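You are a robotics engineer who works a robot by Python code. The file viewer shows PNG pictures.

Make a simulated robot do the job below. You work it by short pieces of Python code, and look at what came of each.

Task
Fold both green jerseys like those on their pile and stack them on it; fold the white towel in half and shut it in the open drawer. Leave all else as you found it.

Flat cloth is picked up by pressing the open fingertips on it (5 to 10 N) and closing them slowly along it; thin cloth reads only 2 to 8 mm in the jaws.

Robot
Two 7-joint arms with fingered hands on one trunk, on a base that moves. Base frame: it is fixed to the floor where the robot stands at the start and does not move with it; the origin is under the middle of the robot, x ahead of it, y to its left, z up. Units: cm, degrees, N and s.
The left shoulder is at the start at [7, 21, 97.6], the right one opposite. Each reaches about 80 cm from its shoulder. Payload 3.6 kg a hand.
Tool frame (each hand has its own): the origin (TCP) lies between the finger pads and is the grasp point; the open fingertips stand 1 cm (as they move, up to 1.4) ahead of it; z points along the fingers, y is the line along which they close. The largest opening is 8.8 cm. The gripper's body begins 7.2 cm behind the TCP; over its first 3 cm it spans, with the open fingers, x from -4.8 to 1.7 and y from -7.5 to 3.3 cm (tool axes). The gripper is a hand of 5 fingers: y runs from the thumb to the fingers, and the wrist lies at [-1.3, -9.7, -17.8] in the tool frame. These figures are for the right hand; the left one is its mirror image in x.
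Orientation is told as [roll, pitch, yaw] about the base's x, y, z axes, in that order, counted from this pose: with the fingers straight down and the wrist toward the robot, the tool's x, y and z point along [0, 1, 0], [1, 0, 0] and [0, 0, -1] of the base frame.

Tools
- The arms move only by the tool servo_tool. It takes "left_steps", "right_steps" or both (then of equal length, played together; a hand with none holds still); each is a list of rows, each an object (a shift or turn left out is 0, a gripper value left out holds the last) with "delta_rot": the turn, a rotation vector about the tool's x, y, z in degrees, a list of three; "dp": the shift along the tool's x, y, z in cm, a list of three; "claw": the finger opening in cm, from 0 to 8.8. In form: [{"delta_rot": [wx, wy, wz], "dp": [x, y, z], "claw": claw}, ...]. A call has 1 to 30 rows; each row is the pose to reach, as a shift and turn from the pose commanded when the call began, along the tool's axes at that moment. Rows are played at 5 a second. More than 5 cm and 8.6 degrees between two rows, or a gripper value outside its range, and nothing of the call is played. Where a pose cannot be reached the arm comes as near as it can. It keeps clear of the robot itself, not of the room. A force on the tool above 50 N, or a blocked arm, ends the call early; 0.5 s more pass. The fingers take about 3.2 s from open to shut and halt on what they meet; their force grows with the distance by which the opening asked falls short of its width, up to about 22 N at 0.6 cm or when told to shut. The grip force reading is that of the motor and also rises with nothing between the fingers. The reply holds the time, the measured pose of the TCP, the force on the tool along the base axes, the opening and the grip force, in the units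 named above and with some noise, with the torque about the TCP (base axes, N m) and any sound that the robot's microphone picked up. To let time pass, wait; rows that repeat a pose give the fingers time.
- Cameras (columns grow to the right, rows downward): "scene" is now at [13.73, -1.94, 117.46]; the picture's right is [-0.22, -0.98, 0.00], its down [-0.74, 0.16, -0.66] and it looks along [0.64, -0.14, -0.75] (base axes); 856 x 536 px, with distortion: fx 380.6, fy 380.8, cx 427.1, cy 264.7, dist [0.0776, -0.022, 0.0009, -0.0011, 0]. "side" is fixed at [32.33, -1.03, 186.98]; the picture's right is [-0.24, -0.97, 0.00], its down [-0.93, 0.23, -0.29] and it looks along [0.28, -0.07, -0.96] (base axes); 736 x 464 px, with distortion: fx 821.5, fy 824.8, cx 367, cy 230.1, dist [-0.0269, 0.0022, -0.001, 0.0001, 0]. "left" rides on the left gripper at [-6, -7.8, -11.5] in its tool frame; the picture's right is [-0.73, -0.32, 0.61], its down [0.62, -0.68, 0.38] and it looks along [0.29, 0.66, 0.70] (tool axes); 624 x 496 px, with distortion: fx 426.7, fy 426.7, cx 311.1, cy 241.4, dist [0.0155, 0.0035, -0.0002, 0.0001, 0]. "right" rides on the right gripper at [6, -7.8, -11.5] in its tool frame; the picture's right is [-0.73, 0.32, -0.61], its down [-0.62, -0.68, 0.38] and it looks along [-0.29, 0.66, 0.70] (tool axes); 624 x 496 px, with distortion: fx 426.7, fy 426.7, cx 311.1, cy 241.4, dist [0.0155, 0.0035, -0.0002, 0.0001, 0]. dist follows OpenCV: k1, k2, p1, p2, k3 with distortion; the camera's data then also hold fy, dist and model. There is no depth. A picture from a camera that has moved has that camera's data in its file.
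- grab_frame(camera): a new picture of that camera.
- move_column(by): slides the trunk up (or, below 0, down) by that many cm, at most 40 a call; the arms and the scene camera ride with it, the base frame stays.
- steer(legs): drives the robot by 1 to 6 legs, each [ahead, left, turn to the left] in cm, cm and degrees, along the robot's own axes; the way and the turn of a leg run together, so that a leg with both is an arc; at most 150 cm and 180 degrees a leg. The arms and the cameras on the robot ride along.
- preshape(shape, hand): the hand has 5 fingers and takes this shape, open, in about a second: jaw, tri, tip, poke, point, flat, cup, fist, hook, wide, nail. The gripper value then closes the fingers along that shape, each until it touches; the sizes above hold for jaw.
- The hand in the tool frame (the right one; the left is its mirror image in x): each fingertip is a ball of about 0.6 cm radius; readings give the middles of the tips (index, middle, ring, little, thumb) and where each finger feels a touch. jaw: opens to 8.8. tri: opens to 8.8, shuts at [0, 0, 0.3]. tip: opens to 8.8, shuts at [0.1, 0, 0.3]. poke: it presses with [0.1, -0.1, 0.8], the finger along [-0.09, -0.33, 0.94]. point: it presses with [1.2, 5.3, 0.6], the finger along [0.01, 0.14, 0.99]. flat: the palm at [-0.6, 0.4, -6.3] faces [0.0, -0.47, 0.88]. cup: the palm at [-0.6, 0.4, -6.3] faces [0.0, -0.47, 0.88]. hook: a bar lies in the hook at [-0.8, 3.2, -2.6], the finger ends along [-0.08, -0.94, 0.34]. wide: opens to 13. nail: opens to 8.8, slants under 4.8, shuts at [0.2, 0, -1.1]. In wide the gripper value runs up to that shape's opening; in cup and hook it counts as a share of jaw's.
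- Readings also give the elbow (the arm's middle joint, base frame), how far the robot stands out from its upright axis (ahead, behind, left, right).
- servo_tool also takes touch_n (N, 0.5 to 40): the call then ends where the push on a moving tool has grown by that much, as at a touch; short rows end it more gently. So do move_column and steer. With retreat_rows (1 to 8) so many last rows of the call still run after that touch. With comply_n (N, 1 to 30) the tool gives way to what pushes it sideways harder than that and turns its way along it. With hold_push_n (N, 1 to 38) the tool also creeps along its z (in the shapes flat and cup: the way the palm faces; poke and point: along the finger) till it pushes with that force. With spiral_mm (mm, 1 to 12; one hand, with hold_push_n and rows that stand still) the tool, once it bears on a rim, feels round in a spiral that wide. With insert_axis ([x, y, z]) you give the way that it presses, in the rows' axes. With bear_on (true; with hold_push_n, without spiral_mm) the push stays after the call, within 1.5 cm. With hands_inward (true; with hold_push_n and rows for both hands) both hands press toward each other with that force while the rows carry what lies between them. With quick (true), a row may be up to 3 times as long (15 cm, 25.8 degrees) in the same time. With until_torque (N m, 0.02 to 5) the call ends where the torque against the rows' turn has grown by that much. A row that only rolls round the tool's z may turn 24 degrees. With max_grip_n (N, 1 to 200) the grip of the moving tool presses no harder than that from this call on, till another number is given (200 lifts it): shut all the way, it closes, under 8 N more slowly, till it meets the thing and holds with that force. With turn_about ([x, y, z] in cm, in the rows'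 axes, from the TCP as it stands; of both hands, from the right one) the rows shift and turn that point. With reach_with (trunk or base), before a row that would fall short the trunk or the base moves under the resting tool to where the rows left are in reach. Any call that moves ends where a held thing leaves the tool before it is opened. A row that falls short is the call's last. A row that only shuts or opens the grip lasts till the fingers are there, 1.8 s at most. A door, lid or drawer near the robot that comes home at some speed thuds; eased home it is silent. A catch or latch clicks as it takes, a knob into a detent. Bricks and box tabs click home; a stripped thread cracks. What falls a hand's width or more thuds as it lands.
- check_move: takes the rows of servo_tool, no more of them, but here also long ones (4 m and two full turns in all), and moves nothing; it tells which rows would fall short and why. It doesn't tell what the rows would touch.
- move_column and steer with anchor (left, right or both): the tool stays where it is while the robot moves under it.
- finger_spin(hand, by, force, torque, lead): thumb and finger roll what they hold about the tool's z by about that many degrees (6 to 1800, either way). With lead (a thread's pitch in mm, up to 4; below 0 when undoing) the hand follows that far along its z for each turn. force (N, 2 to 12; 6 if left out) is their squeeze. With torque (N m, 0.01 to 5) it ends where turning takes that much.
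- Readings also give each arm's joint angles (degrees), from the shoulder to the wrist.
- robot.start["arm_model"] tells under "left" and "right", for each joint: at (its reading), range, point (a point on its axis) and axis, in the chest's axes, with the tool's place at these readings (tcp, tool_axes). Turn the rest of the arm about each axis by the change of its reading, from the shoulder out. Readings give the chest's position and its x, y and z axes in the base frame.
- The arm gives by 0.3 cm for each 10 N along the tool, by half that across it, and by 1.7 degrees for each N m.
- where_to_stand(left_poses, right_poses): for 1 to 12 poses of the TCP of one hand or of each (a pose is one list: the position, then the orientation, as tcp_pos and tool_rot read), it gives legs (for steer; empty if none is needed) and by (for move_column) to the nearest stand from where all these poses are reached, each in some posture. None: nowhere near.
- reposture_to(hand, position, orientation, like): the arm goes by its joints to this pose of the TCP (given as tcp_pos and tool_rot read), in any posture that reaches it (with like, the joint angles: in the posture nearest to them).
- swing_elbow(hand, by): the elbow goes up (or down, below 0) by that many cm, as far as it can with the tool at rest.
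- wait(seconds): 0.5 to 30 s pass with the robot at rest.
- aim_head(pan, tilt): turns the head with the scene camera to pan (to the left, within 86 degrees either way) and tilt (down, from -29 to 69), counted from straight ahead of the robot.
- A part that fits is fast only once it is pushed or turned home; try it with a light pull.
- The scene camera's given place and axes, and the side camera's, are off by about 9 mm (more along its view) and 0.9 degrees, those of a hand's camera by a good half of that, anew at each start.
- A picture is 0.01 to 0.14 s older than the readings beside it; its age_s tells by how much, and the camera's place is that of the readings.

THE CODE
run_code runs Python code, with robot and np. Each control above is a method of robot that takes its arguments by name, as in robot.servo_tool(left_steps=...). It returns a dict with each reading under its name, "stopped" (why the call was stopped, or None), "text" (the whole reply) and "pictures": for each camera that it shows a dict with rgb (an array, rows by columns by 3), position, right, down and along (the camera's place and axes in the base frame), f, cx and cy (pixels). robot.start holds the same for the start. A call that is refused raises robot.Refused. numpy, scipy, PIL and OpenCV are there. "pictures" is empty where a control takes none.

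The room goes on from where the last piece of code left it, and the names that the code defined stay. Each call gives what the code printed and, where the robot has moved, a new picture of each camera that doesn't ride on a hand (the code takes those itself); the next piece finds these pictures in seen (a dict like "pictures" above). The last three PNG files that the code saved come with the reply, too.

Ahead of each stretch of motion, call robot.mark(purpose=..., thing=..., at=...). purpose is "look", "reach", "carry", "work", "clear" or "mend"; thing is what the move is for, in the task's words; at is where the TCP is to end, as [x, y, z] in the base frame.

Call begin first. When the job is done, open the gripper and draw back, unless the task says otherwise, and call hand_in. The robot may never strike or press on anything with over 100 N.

Request:
begin()

```text
The code runs in /workdir/runs/start0.
t: 0.0
left_tcp_pos: [53.66, 18.73, 90.33]
left_tool_rot: [0.1, 0.0, 0.1]
left_wrist_force: [0.0, 0.0, 0.0]
left_torque: [0.0, 0.0, 0.0]
left_finger_gap: 8.76
left_gripper_force: 0.1
left_shape: jaw
left_fingertips: [[-0.5, 4.87, 0.18], [0.91, 4.97, 0.22], [2.33, 4.99, 0.03], [3.6, 4.91, -1.59], [-0.08, -4.94, 0.06]]
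left_joint angles: [124.2, 50.3, -112.5, 112.1, 78.3, -68.0, 64.5]
left_elbow: [25.5, 42.9, 108.9]
right_tcp_pos: [48.51, -32.33, 83.08]
right_tool_rot: [0.0, 0.1, 0.0]
right_wrist_force: [0.0, 0.0, 0.0]
right_torque: [0.0, 0.0, 0.0]
right_finger_gap: 8.76
right_gripper_force: 0.0
right_shape: jaw
right_fingertips: [[0.54, 4.94, 0.19], [-0.91, 5.05, 0.34], [-2.29, 4.96, 0.02], [-3.6, 4.75, -1.61], [-0.04, -4.98, 0.14]]
right_joint angles: [88.2, 80.1, -81.4, 121.9, -112.2, 68.7, -134.5]
right_elbow: [15.1, -50.7, 97.8]
trunk travel left (down, up): [-51.2, 42.8]
robot x, y, heading: [-0.3, -0.26, 0.1]
stands out: [60.0, 27.0, 50.0, 58.0]
chest position: [0.23, -0.05, 97.59]
chest axes: [[1.0, 0.0, -0.0024], [0.0, 1.0, 0.0005], [0.0024, -0.0005, 1.0]]
head pan, tilt: [-12.5, 48.7]
at 0 s; pictures: scene, side
```

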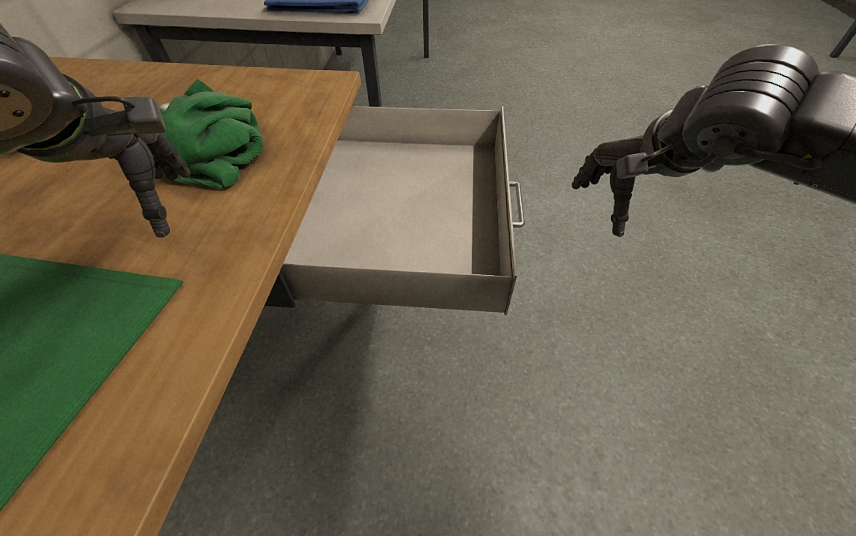

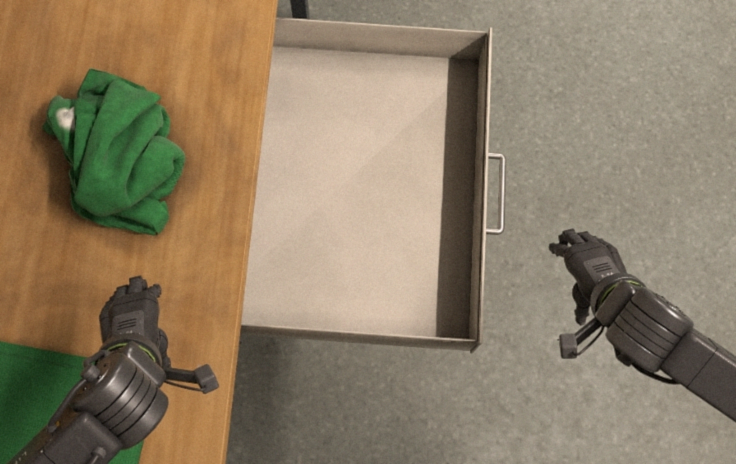

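```python
import numpy as np, cv2, json
from PIL import Image
print(robot.start.keys())
for k,v in robot.start['pictures'].items():
    print(k,{a:b for a,b in v.items() if a!='rgb'})
print(robot.start['arm_model'])
def save(p,name,scale=1):
    im=Image.fromarray(p['rgb'])
    if scale!=1: im=im.resize((int(im.width*scale),int(im.height*scale)),Image.LANCZOS)
    im.save(name)
robot.mark(purpose="look",thing="table with jerseys and towel",at=[53.66,18.73,90.33])
r=robot.aim_head(pan=55,tilt=40)
print(r['text'])
```

```text
dict_keys(['stopped', 'text', 't', 'left_tcp_pos', 'left_tool_rot', 'left_wrist_force', 'left_torque', 'left_finger_gap', 'left_gripper_force', 'left_shape', 'left_fingertips', 'left_joint angles', 'left_elbow', 'right_tcp_pos', 'right_tool_rot', 'right_wrist_force', 'right_torque', 'right_finger_gap', 'right_gripper_force', 'right_shape', 'right_fingertips', 'right_joint angles', 'right_elbow', 'trunk travel left (down, up)', 'robot x, y, heading', 'stands out', 'chest position', 'chest axes', 'head pan, tilt', 'pictures', 'arm_model'])
scene {'position': array([ 13.73,  -1.94, 117.46]), 'right': array([-2.168e-01, -9.762e-01,  1.000e-04]), 'down': array([-0.7352,  0.1632, -0.6579]), 'along': array([ 0.6423, -0.1427, -0.7531]), 'f': 380.6, 'cx': 427.1, 'cy': 264.7, 'fy': 380.8, 'dist': array([ 0.0776, -0.022 ,  0.0009, -0.0011,  0.    ]), 'model': 'radial', 'age_s': 0.021}
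right {'position': array([ 40.7 , -26.37,  94.77]), 'right': array([ 0.3237, -0.7274,  0.6051]), 'down': array([-0.681 , -0.6231, -0.3847]), 'along': array([ 0.6569, -0.2876, -0.697 ]), 'f': 426.7, 'cx': 311.1, 'cy': 241.4, 'fy': 426.7, 'dist': array([ 0.0155,  0.0035, -0.0002,  0.0001,  0.    ]), 'model': 'radial', 'age_s': 0.042}
left {'position': array([ 45.86,  12.67, 101.8 ]), 'right': array([-0.3216, -0.7245, -0.6097]), 'down': array([-0.6821,  0.6238, -0.3816]), 'along': array([ 0.6567,  0.2932, -0.6948]), 'f': 426.7, 'cx': 311.1, 'cy': 241.4, 'fy': 426.7, 'dist': array([ 0.0155,  0.0035, -0.0002,  0.0001,  0.    ]), 'model': 'radial', 'age_s': 0.035}
side {'position': array([ 32.33,  -1.03, 186.98]), 'right': array([-0.2401, -0.9708,  0.    ]), 'down': array([-0.9296,  0.2299, -0.288 ]), 'along': array([ 0.2796, -0.0691, -0.9576]), 'f': 821.5, 'cx': 367.0, 'cy': 230.1, 'fy': 824.8, 'dist': array([-0.0269,  0.0022, -0.001 ,  0.0001,  0.    ]), 'model': 'radial', 'age_s': 0.066}
{'left': {'at': [124.23, 50.34, -112.55, 112.13, 78.31, -67.98, 64.48], 'range': [[-66.0, 170.0], [-23.0, 147.0], [-147.0, 147.0], [2.0, 144.0], [-164.0, 164.0], [-81.0, 81.0], [-172.0, 172.0]], 'point': [[6.77, 14.28, 0.02], [6.77, 21.08, 0.02], [11.61, 28.16, 3.33], [25.26, 42.98, 11.31], [32.65, 36.62, 11.85], [43.46, 20.07, 10.72], [46.79, 20.07, 6.35]], 'axis': [[0.0, -1.0, 0.0005], [-0.5646, 0.0004, 0.8254], [-0.5268, -0.77, -0.3599], [0.2777, 0.2443, -0.9291], [-0.5458, 0.836, 0.0567], [-0.7179, -0.4317, -0.5461], [-0.6052, -0.0006, 0.7961]], 'slides': [False, False, False, False, False, False, False], 'tcp': [53.22, 18.82, -7.02], 'tool_axes': [[-0.001, 1.0, -0.0001], [1.0, 0.001, 0.0043], [0.0043, -0.0001, -1.0]]}, 'right': {'at': [88.22, 80.07, -81.4, 121.88, -112.24, 68.74, -134.5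], 'range': [[-66.0, 170.0], [-23.0, 147.0], [-147.0, 147.0], [2.0, 144.0], [-164.0, 164.0], [-81.0, 81.0], [-172.0, 172.0]], 'point': [[6.77, -14.19, 0.04], [6.77, -20.98, 0.04], [8.35, -30.05, 0.0], [14.9, -50.7, 0.26], [23.72, -46.68, 1.42], [38.36, -33.51, 3.51], [41.68, -33.51, -0.87]], 'axis': [[0.0, -1.0, 0.0005], [-0.0286, -0.0005, -0.9996], [0.1723, -0.985, -0.0045], [-0.119, -0.0253, 0.9926], [0.7393, 0.665, 0.1056], [-0.5684, 0.7004, -0.4316], [0.6046, -0.0003, -0.7966]], 'slides': [False, False, False, False, False, False, False], 'tcp': [48.11, -32.26, -14.24], 'tool_axes': [[-0.0004, 1.0, -0.0006], [1.0, 0.0004, 0.0034], [0.0034, -0.0006, -1.0]]}}
t: 1.8
left_tcp_pos: [53.65, 18.76, 90.31]
left_tool_rot: [0.1, 0.1, 0.1]
left_wrist_force: [-0.1, -0.1, -0.2]
left_torque: [0.02, -0.03, 0.0]
left_finger_gap: 8.76
left_gripper_force: 0.0
left_shape: jaw
left_fingertips: [[-0.5, 4.87, 0.18], [0.91, 4.97, 0.22], [2.33, 4.99, 0.03], [3.6, 4.91, -1.59], [-0.08, -4.94, 0.06]]
left_joint angles: [124.2, 50.4, -112.5, 112.1, 78.4, -68.0, 64.4]
left_elbow: [25.5, 42.9, 108.9]
right_tcp_pos: [48.5, -32.35, 83.1]
right_tool_rot: [0.0, 0.1, 0.0]
right_wrist_force: [0.2, -0.2, -0.1]
right_torque: [0.02, 0.01, 0.01]
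right_finger_gap: 8.76
right_gripper_force: 0.0
right_shape: jaw
right_fingertips: [[0.54, 4.94, 0.19], [-0.91, 5.05, 0.34], [-2.29, 4.96, 0.02], [-3.6, 4.75, -1.61], [-0.04, -4.98, 0.14]]
right_joint angles: [88.3, 80.1, -81.4, 121.8, -112.1, 68.8, -134.6]
right_elbow: [15.1, -50.8, 97.79]
trunk travel left (down, up): [-51.2, 42.8]
robot x, y, heading: [-0.3, -0.26, 0.1]
stands out: [60.0, 27.0, 50.0, 58.0]
chest position: [0.23, -0.04, 97.59]
chest axes: [[1.0, 0.0, -0.0024], [0.0, 1.0, 0.0004], [0.0024, -0.0004, 1.0]]
head pan, tilt: [54.9, 39.9]
at 2 s; pictures: scene, side
```

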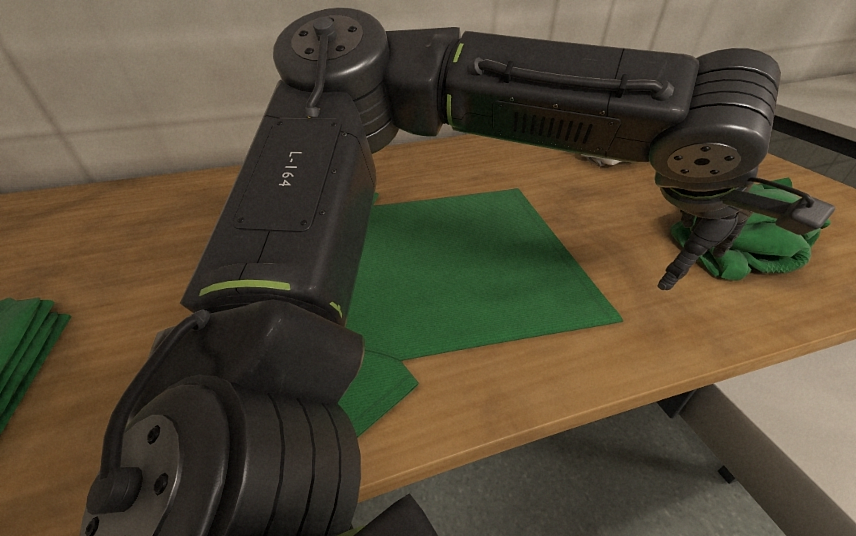

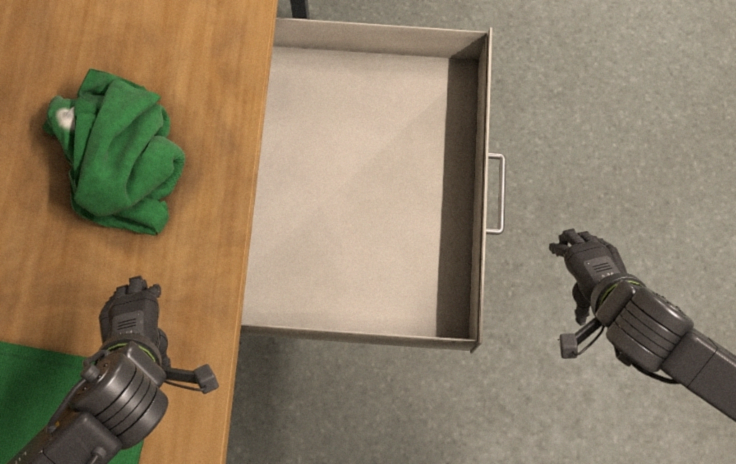

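```python
def K(p): return np.array([[p['f'],0,p['cx']],[0,p.get('fy',p['f']),p['cy']],[0,0,1.]])
def ray(p,uv):
    d=np.array(p.get('dist',np.zeros(5)),float)
    x=cv2.undistortPointsIter(np.array([[uv]],float),K(p),d,None,None,(3,50,1e-9))[0,0]
    v=x[0]*np.array(p['right'])+x[1]*np.array(p['down'])+np.array(p['along'])
    return np.array(p['position'],float),v/np.linalg.norm(v)
def onz(p,uv,z):
    o,v=ray(p,uv); return o+v*(z-o[2])/v[2]
def tri(*obs):
    A=np.zeros((3,3));b=np.zeros(3);R=[]
    for p,uv in obs:
        o,v=ray(p,uv);M=np.eye(3)-np.outer(v,v);A+=M;b+=M@o;R.append((o,M))
    x=np.linalg.solve(A,b)
    return x,[round(float(np.linalg.norm(M@(x-o))),2) for o,M in R]
def proj(p,X):
    X=np.atleast_2d(np.array(X,float))-p['position']
    c=np.stack([X@p['right'],X@p['down'],X@p['along']],1)
    uv,_=cv2.projectPoints(c,np.zeros(3),np.zeros(3),K(p),np.array(p.get('dist',np.zeros(5)),float))
    return uv[:,0]
np.set_printoptions(precision=2,suppress=True,linewidth=150)
S0=robot.start['pictures']['scene'];D0=robot.start['pictures']['side'];S1=seen['scene']
print('drawer far front top',tri((S0,(502,107)),(D0,(491,29))))
print('drawer near front top',tri((S0,(516,277)),(D0,(478,345))))
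print('jersey corner',tri((S0,(183,281)),(S1,(623,322))))
print('handle',tri((S0,(518,183)),(D0,(504,155))),tri((S0,(523,225)),(D0,(501,231))))
print('drawer floor corner',tri((S0,(473,145)),(D0,(449,57))))
for z in (72,74,76):
    print(z,'table corner',onz(S0,(360,72),z),onz(S0,(140,530),z),'side edge',onz(D0,(277,0),z),onz(D0,(228,460),z), 'jersey',onz(S0,(183,281),z),onz(S1,(623,322),z))
for n in ('left','right'):
    save(robot.start['pictures'][n],f'{n}.png',1.5)
save(D0,'side.png',2)
```

```text
drawer far front top (array([ 90.99, -35.58,  75.98]), [0.55, 0.55])
drawer near front top (array([ 45.03, -20.81,  75.33]), [1.04, 1.04])
jersey corner (array([48.76, 20.1 , 81.86]), [0.71, 0.71])
handle (array([ 73.16, -33.65,  68.92]), [0.72, 0.72]) (array([ 61.56, -30.  ,  68.47]), [0.92, 0.92])
drawer floor corner (array([ 92.84, -30.41,  66.29]), [0.55, 0.55])
72 table corner [125.15  -7.83  72.  ] [25.71 23.38 72.  ] side edge [106.48  -4.54  72.  ] [39.  16.7 72. ] jersey [57.25 25.58 72.  ] [60.16 23.84 72.  ]
74 table corner [120.25  -7.57  74.  ] [25.18 22.27 74.  ] side edge [105.2   -4.48  74.  ] [38.89 16.39 74.  ] jersey [55.34 24.37 74.  ] [58.05 23.15 74.  ]
76 table corner [115.35  -7.31  76.  ] [24.65 21.15 76.  ] side edge [103.91  -4.42  76.  ] [38.77 16.08 76.  ] jersey [53.42 23.16 76.  ] [55.94 22.46 76.  ]
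at 2 s; pictures: left.png, right.png, side.png
```

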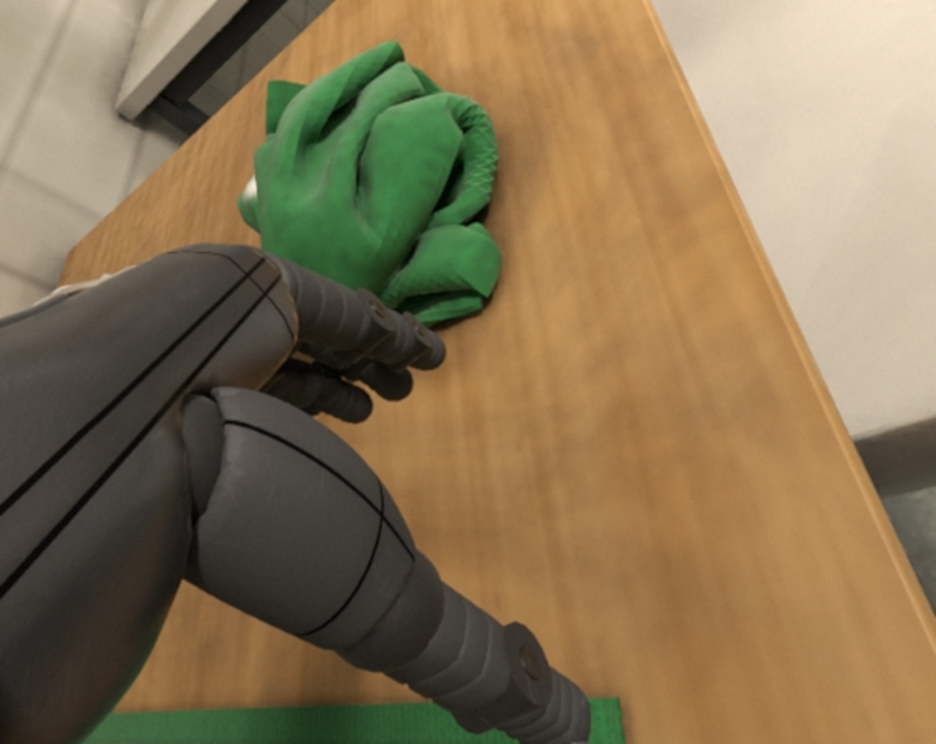

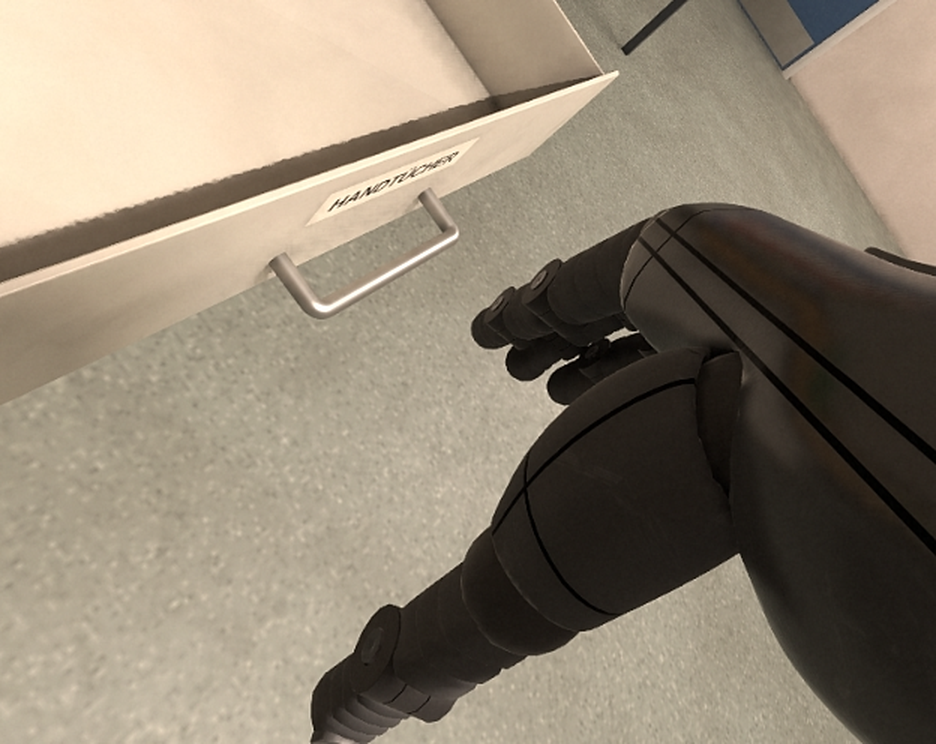

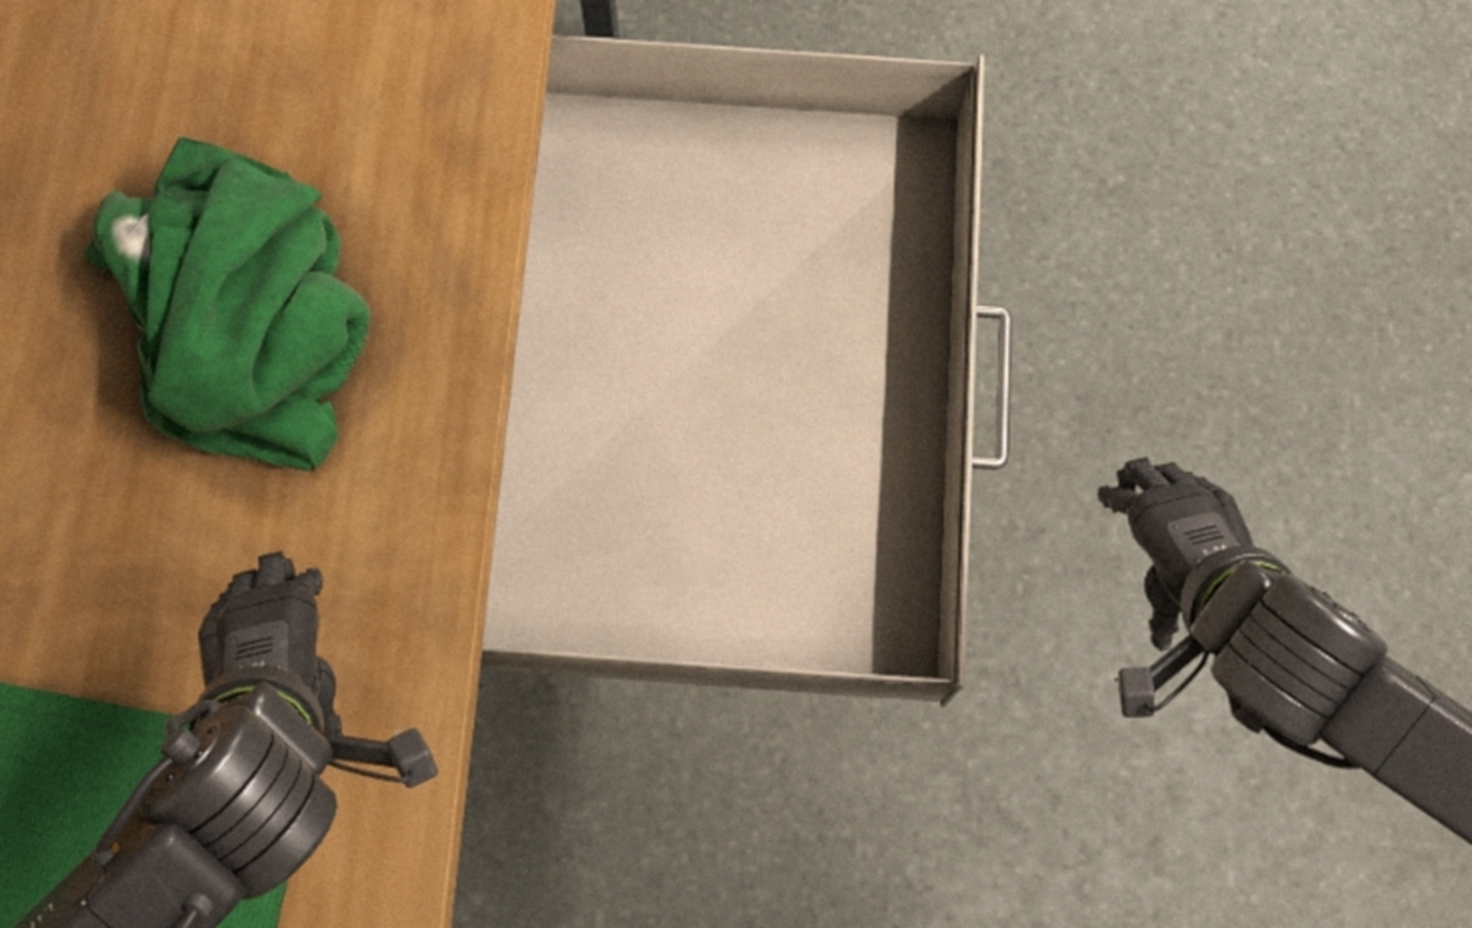

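```python
L0=robot.start['pictures']['left']
print('jersey corner',tri((S0,(183,281)),(S1,(623,322)),(L0,(620/1.5,699/1.5))))
print('heap tip',tri((D0,(90,69)),(L0,(268/1.5,81/1.5))))
print('heap tip2',tri((D0,(158,234)),(S0,(224,190))))
r=robot.aim_head(pan=86,tilt=35)
S2=robot.grab_frame(camera='scene')['pictures']['scene']
save(S2,'a.png',2)
```

```text
jersey corner (array([50.34, 21.13, 80.45]), [0.89, 0.72, 0.66])
heap tip (array([92.72, 23.18, 86.68]), [0.34, 0.34])
heap tip2 (array([70.69, 19.39, 77.63]), [0.04, 0.04])
at 3 s; pictures: scene, side, a.png
```

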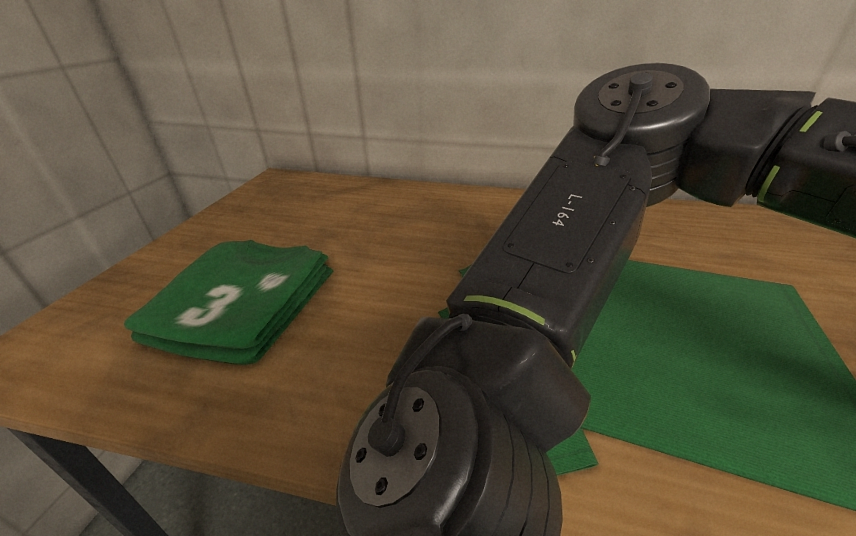

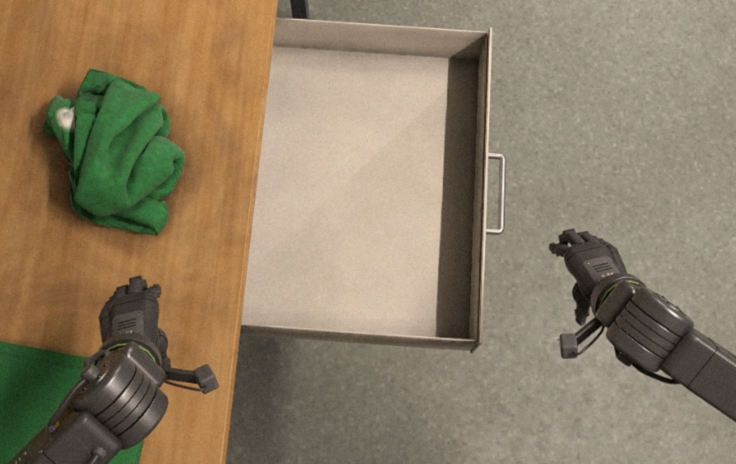

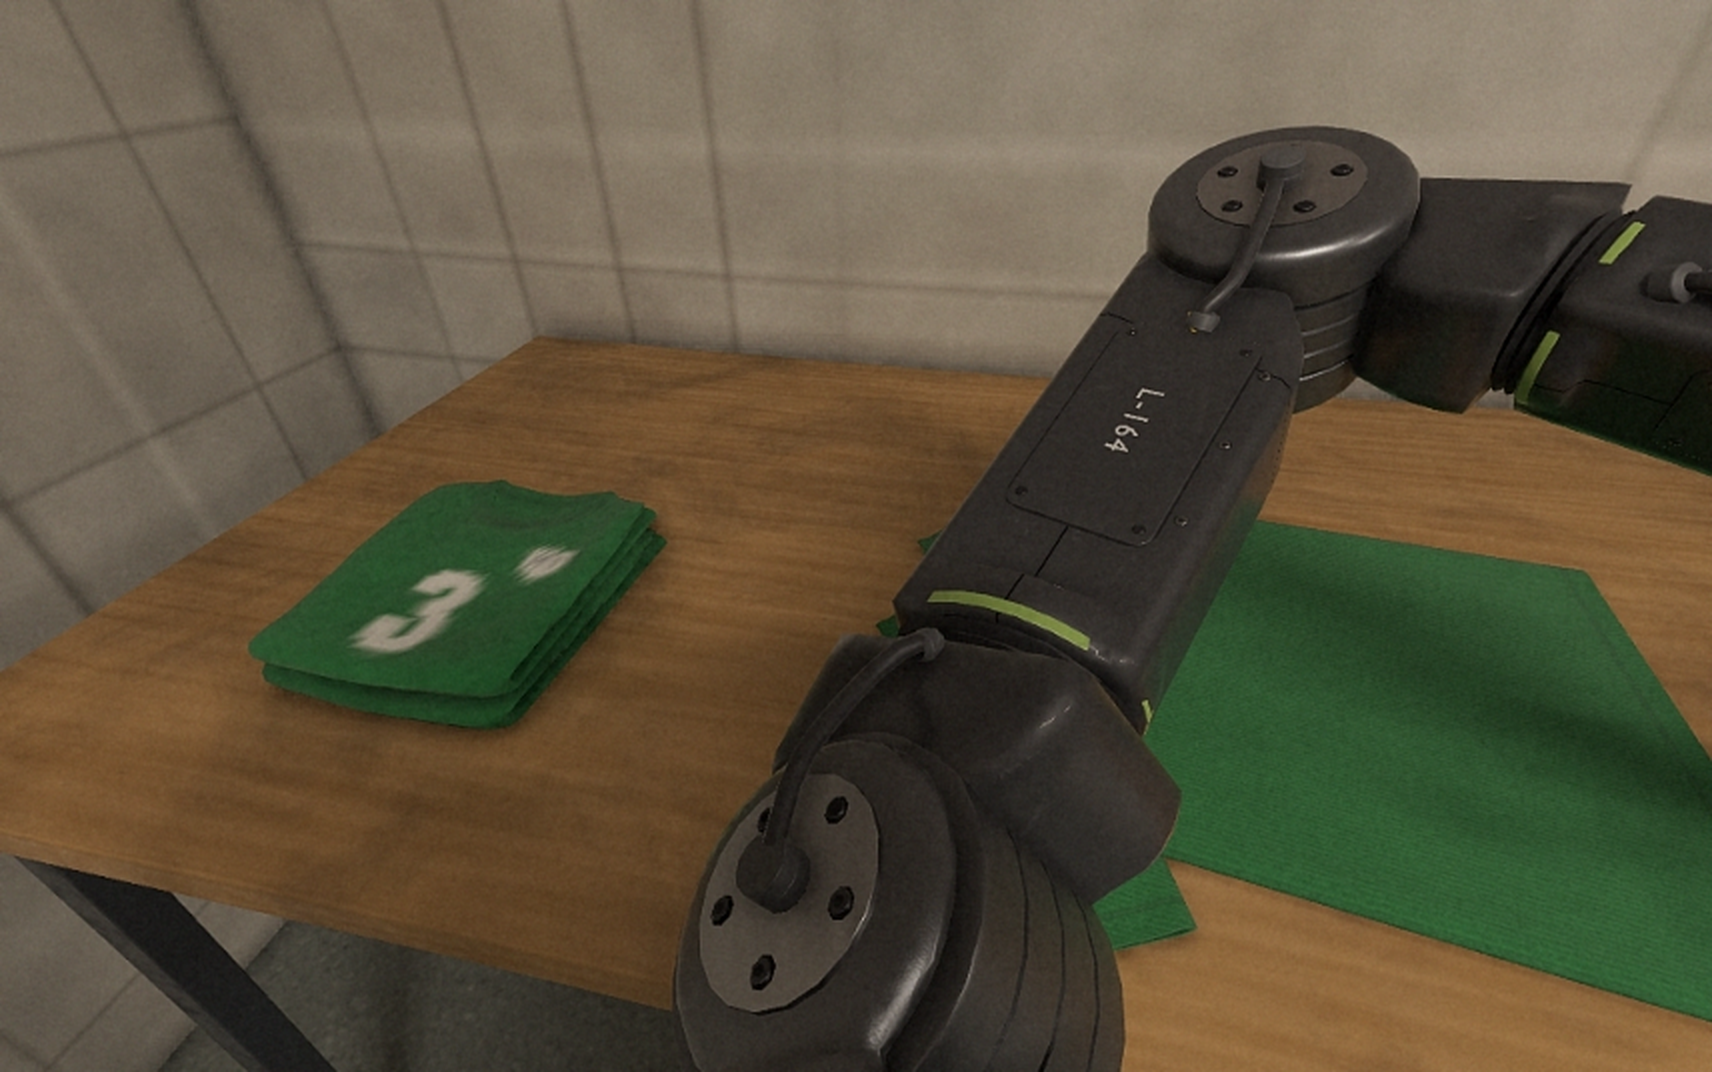

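```python
ZT=80
for p,uvs in ((S0,[(360,72),(140,530),(283,262)]),(D0,[(277,0),(228,460)]),(S1,[(360,490),(850,335)]),(S2,[(0,415),(335,495),(270,169),(525,189)])):
    print([onz(p,uv,ZT)[:2] for uv in uvs])
TH=np.radians(-17.5)
def setframe(th,o):
    global TH,EA,EB,TO
    TH=th;EA=np.array([np.cos(th),np.sin(th),0]);EB=np.array([-np.sin(th),np.cos(th),0]);TO=np.array([o[0],o[1],0.])
setframe(TH,(0,27))
def W(a,b,z): return TO+a*EA+b*EB+np.array([0,0,z])
def T(X): X=np.array(X,float)-TO; return np.array([X@EA,X@EB,X[2]])
def ortho(p,ar,br,z=None,s=6,grid=10):
    z=ZT if z is None else z
    a=np.arange(ar[0],ar[1],1/s);b=np.arange(br[1],br[0],-1/s)
    A,B=np.meshgrid(a,b)
    X=TO+A.reshape(-1,1)*EA+B.reshape(-1,1)*EB+np.array([0,0,z])
    Xc=X-p['position'];zc=Xc@p['along'];x=(Xc@p['right'])/zc;y=(Xc@p['down'])/zc
    k1,k2,p1,p2,k3=p['dist'];r2=x*x+y*y;f=1+k1*r2+k2*r2*r2
    u=p['f']*(x*f+2*p1*x*y+p2*(r2+2*x*x))+p['cx'];v=p['fy']*(y*f+p1*(r2+2*y*y)+2*p2*x*y)+p['cy']
    bad=(zc<1)|(r2>2.2);u[bad]=-10;v[bad]=-10
    im=cv2.remap(p['rgb'],u.reshape(A.shape).astype(np.float32),v.reshape(A.shape).astype(np.float32),cv2.INTER_CUBIC)
    im=np.ascontiguousarray(im)
    if grid:
        ov=im.copy()
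        for g in np.arange(np.ceil(ar[0]/grid)*grid,ar[1],grid):
            c=int(round((g-ar[0])*s));cv2.line(ov,(c,0),(c,im.shape[0]),(255,255,255),1)
        for g in np.arange(np.ceil(br[0]/grid)*grid,br[1],grid):
            c=int(round((br[1]-g)*s));cv2.line(ov,(0,c),(im.shape[1],c),(255,255,255),1)
        im=cv2.addWeighted(ov,.3,im,.7,0)
        for g in np.arange(np.ceil(ar[0]/grid)*grid,ar[1],grid):
            c=int(round((g-ar[0])*s));cv2.putText(im,f'{g:.0f}',(c+2,12),0,.45,(255,255,0),1)
        for g in np.arange(np.ceil(br[0]/grid)*grid,br[1],grid):
            c=int(round((br[1]-g)*s));cv2.putText(im,f'{g:.0f}',(2,c-2),0,.45,(0,255,255),1)
    return im
def sv(im,n): Image.fromarray(im).save(n)
sv(ortho(S2,(-90,130),(-20,100)),'a.png');sv(ortho(S1,(-90,130),(-20,100)),'b.png');sv(ortho(S0,(-90,130),(-50,100)),'c.png')
```

```text
[array([105.54,  -6.79]), array([23.6 , 18.93]), array([50.2 ,  9.15])]
[array([101.33,  -4.3 ]), array([38.54, 15.46])]
[array([13.79, 22.92]), array([72.46,  4.36])]
[array([-39.81,  40.65]), array([-1.64, 28.48]), array([-30.1 , 115.45]), array([36.76, 97.34])]
at 3 s; pictures: a.png, b.png, c.png
```

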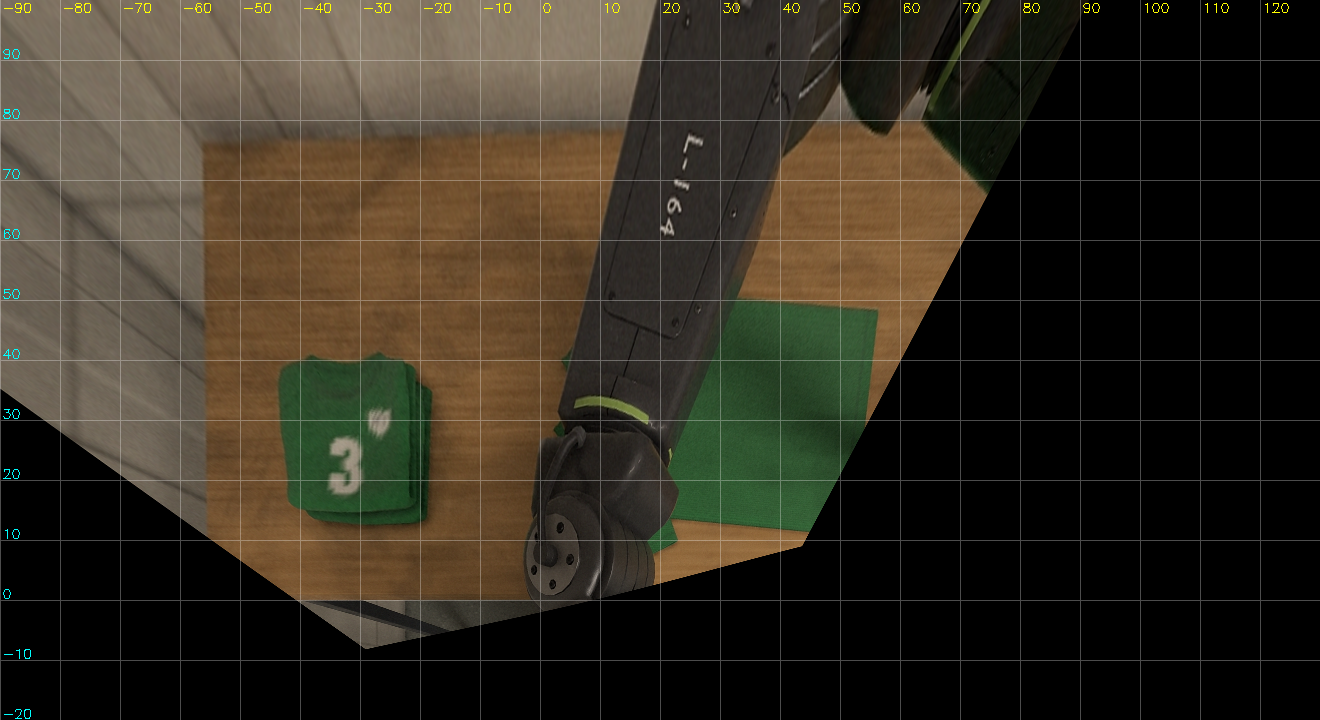

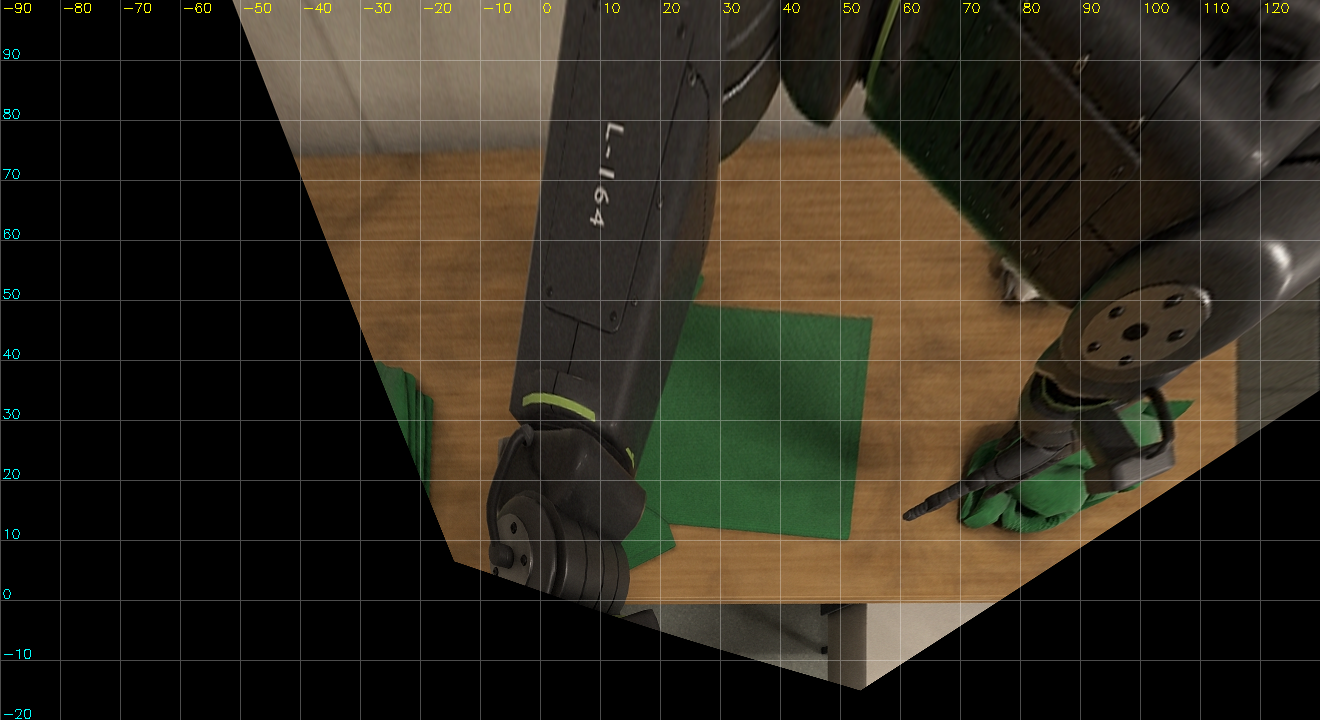

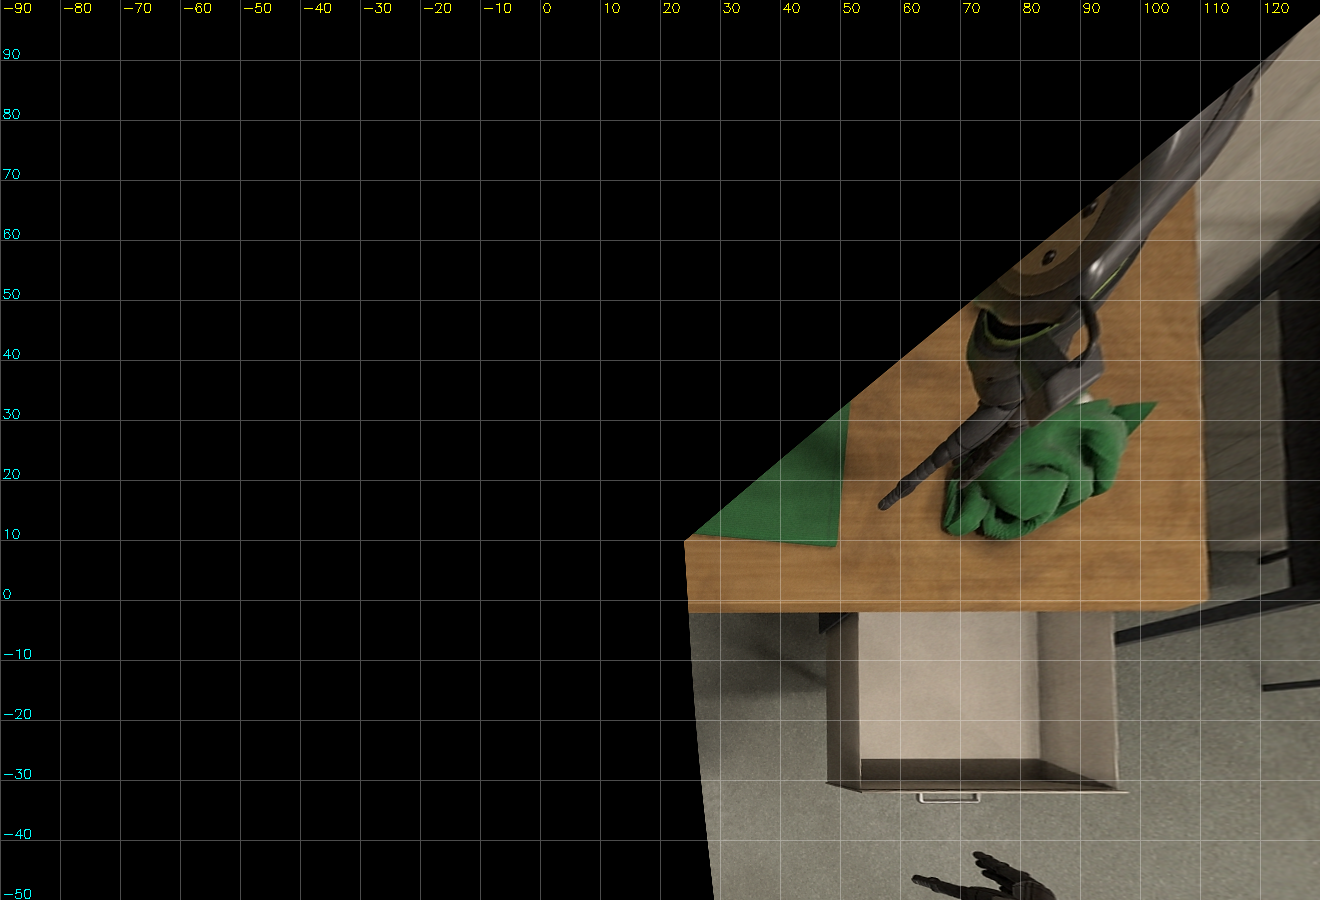

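```python
from scipy.spatial.transform import Rotation as Ro, Slerp
R0=np.array([[0,1,0],[1,0,0],[0,0,-1.]]).T
def rpy2R(r): return Ro.from_euler('xyz',r,degrees=True).as_matrix()@R0
def R2rpy(R): return Ro.from_matrix(R@R0.T).as_euler('xyz',degrees=True)
ST={}
def upd(r):
    ST.update({k:v for k,v in r.items() if k not in('pictures',)}); return r
def brief(r=None):
    r=r or ST
    print('t',r['t'],'stop',r['stopped'],'base',r.get('robot x, y, heading'),'chest z',r['chest position'][2])
    for h in('left','right'):
        print(' ',h,'T',T(r[h+'_tcp_pos']),'rot',r[h+'_tool_rot'],'F',r[h+'_wrist_force'],'gap',r[h+'_finger_gap'],'gf',r[h+'_gripper_force'],'q',r[h+'_joint angles'])
robot.mark(purpose="look",thing="table and own base",at=[53.66,18.73,112.3])
r=upd(robot.move_column(by=22));brief()
r=upd(robot.aim_head(pan=0,tilt=69))
S3=robot.grab_frame(camera='scene')['pictures']['scene']
print(r['text'])
```

```text
t 6.3 stop None base [-0.3, -0.26, 0.1] chest z 119.55
  left T [ 53.73   8.23 112.2 ] rot [0.1, 0.1, 0.0] F [-0.1, 0.3, -0.5] gap 8.76 gf 0.0 q [124.2, 50.2, -112.7, 112.1, 78.3, -67.8, 64.5]
  right T [ 64.15 -42.   105.03] rot [0.1, 0.2, 0.0] F [0.1, -0.2, 0.0] gap 8.76 gf 0.0 q [89.5, 80.1, -82.8, 121.8, -112.1, 68.5, -134.5]
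t: 8.3
left_tcp_pos: [53.66, 18.75, 112.33]
left_tool_rot: [0.1, 0.1, 0.1]
left_wrist_force: [-0.6, -0.4, -0.3]
left_torque: [0.05, -0.08, 0.02]
left_finger_gap: 8.76
left_gripper_force: 0.0
left_shape: jaw
left_fingertips: [[-0.5, 4.87, 0.18], [0.91, 4.97, 0.22], [2.33, 4.99, 0.03], [3.6, 4.91, -1.59], [-0.08, -4.94, 0.06]]
left_joint angles: [124.4, 50.4, -112.7, 112.1, 78.5, -68.0, 64.4]
left_elbow: [25.5, 42.9, 130.9]
right_tcp_pos: [48.55, -32.36, 105.09]
right_tool_rot: [0.0, 0.1, 0.0]
right_wrist_force: [-0.2, 0.1, -0.4]
right_torque: [0.0, -0.04, -0.02]
right_finger_gap: 8.76
right_gripper_force: 0.1
right_shape: jaw
right_fingertips: [[0.54, 4.94, 0.19], [-0.91, 5.05, 0.34], [-2.29, 4.96, 0.02], [-3.6, 4.75, -1.61], [-0.04, -4.98, 0.14]]
right_joint angles: [89.6, 80.1, -82.7, 121.8, -112.0, 68.6, -134.5]
right_elbow: [15.1, -50.8, 119.9]
trunk travel left (down, up): [-73.2, 20.8]
robot x, y, heading: [-0.3, -0.26, 0.1]
stands out: [60.0, 27.0, 50.0, 58.0]
chest position: [0.29, -0.06, 119.54]
chest axes: [[1.0, 0.0, -0.0024], [0.0, 1.0, 0.0005], [0.0024, -0.0005, 1.0]]
head pan, tilt: [0.0, 68.7]
at 8 s; pictures: scene, side
```

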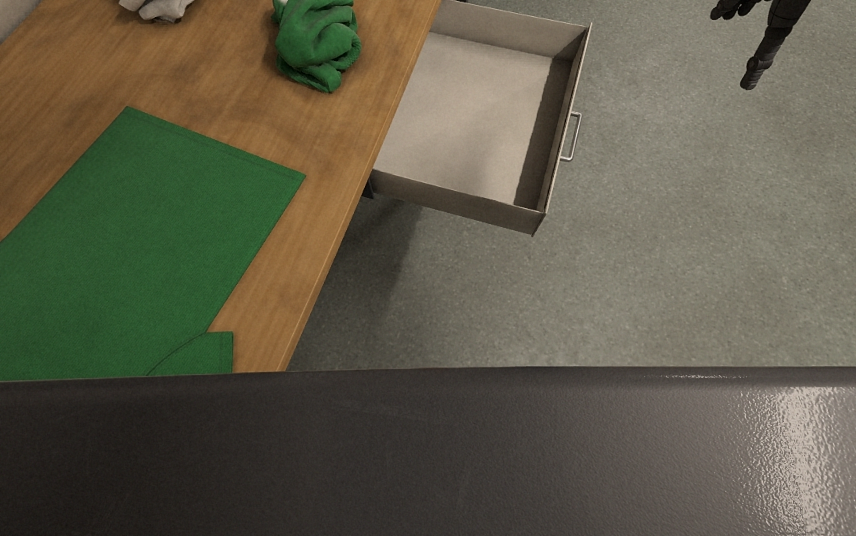

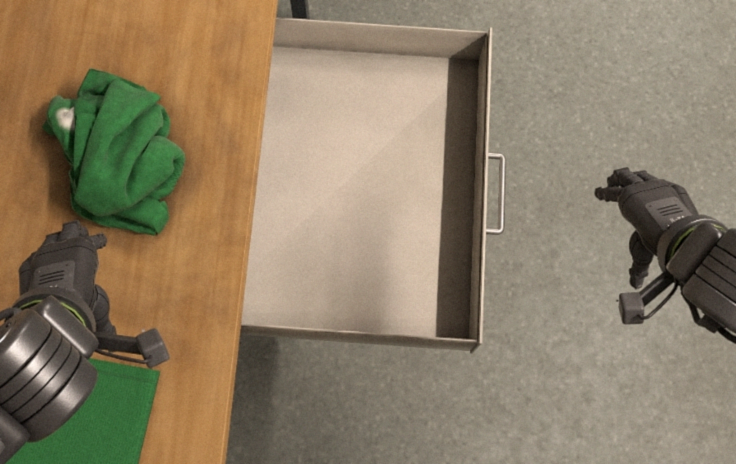

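```python
D1=seen['side']
print(S3['position'],[onz(S3,(428,368),z) for z in (125,120,80)])
print('hem near',tri((S0,(183,281)),(S3,(305,175)),(D1,(159,371))),tri((S0,(183,281)),(S3,(305,175))))
print('hem far',tri((S1,(519,188)),(S3,(127,106))),tri((S2,(794,286)),(S3,(127,106))))
print('sleeve',tri((S1,(417,384)),(S3,(233,332))),tri((S2,(597,464)),(S3,(233,332))))
AM=robot.start['arm_model']
def fk(h,q,full=False):
    m=AM[h];R=np.eye(3);t=np.zeros(3);P=[];A=[]
    for i in range(7):
        p=np.array(m['point'][i]);ax=np.array(m['axis'][i]);ax=ax/np.linalg.norm(ax)
        P.append(R@p+t);A.append(R@ax)
        Ri=Ro.from_rotvec(ax*np.radians(q[i]-m['at'][i])).as_matrix()
        t=R@(p-Ri@p)+t;R=R@Ri
    x=R@np.array(m['tcp'])+t;Rt=R@np.array(m['tool_axes']).T
    return (x,Rt,np.array(P),np.array(A)) if full else (x,Rt)
from scipy.optimize import least_squares
def ik(h,x,R,q0,reg=0.002):
    rg=np.array(AM[h]['range']);q0=np.clip(q0,rg[:,0]+1.1,rg[:,1]-1.1)
    def f(q):
        a,B=fk(h,q);return np.r_[a-x,Ro.from_matrix(B@R.T).as_rotvec()*30,(q-q0)*reg]
    def J(q):
        a,B,P,A=fk(h,q,True);k=np.pi/180
        return np.vstack([np.cross(A,a-P).T*k,A.T*30*k,np.eye(7)*reg])
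    s=least_squares(f,q0,J,bounds=(rg[:,0]+1,rg[:,1]-1),max_nfev=60)
    return s.x,np.linalg.norm(s.fun[:3]),np.degrees(np.linalg.norm(s.fun[3:6])/30)
for h in('left','right'):
    x,R=fk(h,ST[h+'_joint angles']);print(x+ST['chest position'],R2rpy(R))
sv(ortho(S3,(-10,120),(-40,80),s=8),'a.png')
```

```text
[ 11.39  -0.07 136.82] [array([ 12.65,  -0.09, 125.  ]), array([ 13.18,  -0.1 , 120.  ]), array([17.43, -0.18, 80.  ])]
hem near (array([52.1 , 22.4 , 77.25]), [0.09, 0.2, 0.2]) (array([51.39, 21.86, 78.14]), [0.01, 0.01])
hem far (array([59.24, 48.72, 85.42]), [0.27, 0.27]) (array([58.6 , 48.58, 86.13]), [0.17, 0.17])
sleeve (array([21.02, 24.  , 88.92]), [0.03, 0.03]) (array([21.57, 25.8 , 86.44]), [0.52, 0.52])
[ 53.48  18.84 112.54] [-0.01 -0.14  0.15]
[ 48.42 -32.34 105.41] [ 0.01 -0.23  0.  ]
at 8 s; pictures: a.png
```

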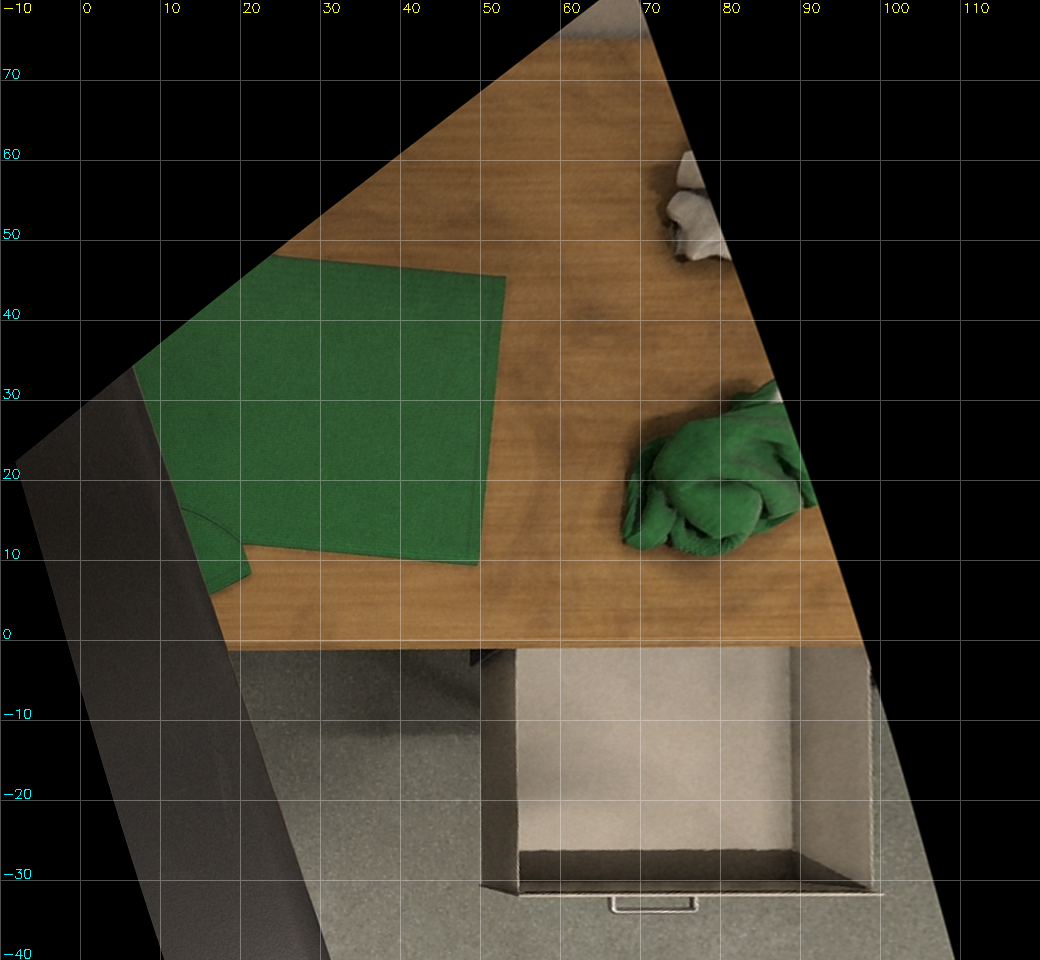

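```python
def legto(a,b,hd=None):
    x,y,h=ST['robot x, y, heading']
    hd=np.degrees(TH)+90 if hd is None else hd
    d=W(a,b,0)[:2]-np.array([x,y]);dt=(hd-h+180)%360-180;th=np.radians(dt)
    ang=-np.radians(h)-th/2;c,s=np.cos(ang),np.sin(ang)
    v=np.array([c*d[0]-s*d[1],s*d[0]+c*d[1]])/np.sinc(th/2/np.pi)
    return [round(float(v[0]),2),round(float(v[1]),2),round(float(dt),2)]
def basepos(): x,y,h=ST['robot x, y, heading'];return T([x,y,0])[:2],h-np.degrees(TH)-90
robot.mark(purpose="reach",thing="flat green jersey",at=W(3,27,112).tolist())
lg=legto(22,-27);print(lg)
r=upd(robot.steer(legs=[lg]));brief();print(basepos())
r=upd(robot.aim_head(pan=0,tilt=55))
S4=robot.grab_frame(camera='scene')['pictures']['scene']
sv(ortho(S4,(-60,120),(-10,90),s=7),'a.png')
print(r['stands out'])
```

```text
[8.11, -12.74, 72.4]
t 12.0 stop None base [13.18, -4.98, 74.0] chest z 119.54
  left T [  1.82  26.62 112.36] rot [0.1, 0.1, 74.2] F [0.1, -0.1, 0.0] gap 8.76 gf 0.0 q [124.5, 50.4, -112.6, 112.2, 78.5, -68.0, 64.4]
  right T [ 53.07  22.97 105.13] rot [0.0, 0.1, 74.2] F [-0.6, -0.2, -0.6] gap 8.76 gf 0.1 q [89.6, 80.1, -82.7, 121.9, -111.9, 68.7, -134.5]
(array([ 22.19, -26.54]), np.float64(1.5))
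[60.0, 27.0, 50.0, 58.0]
at 13 s; pictures: scene, side, a.png
```

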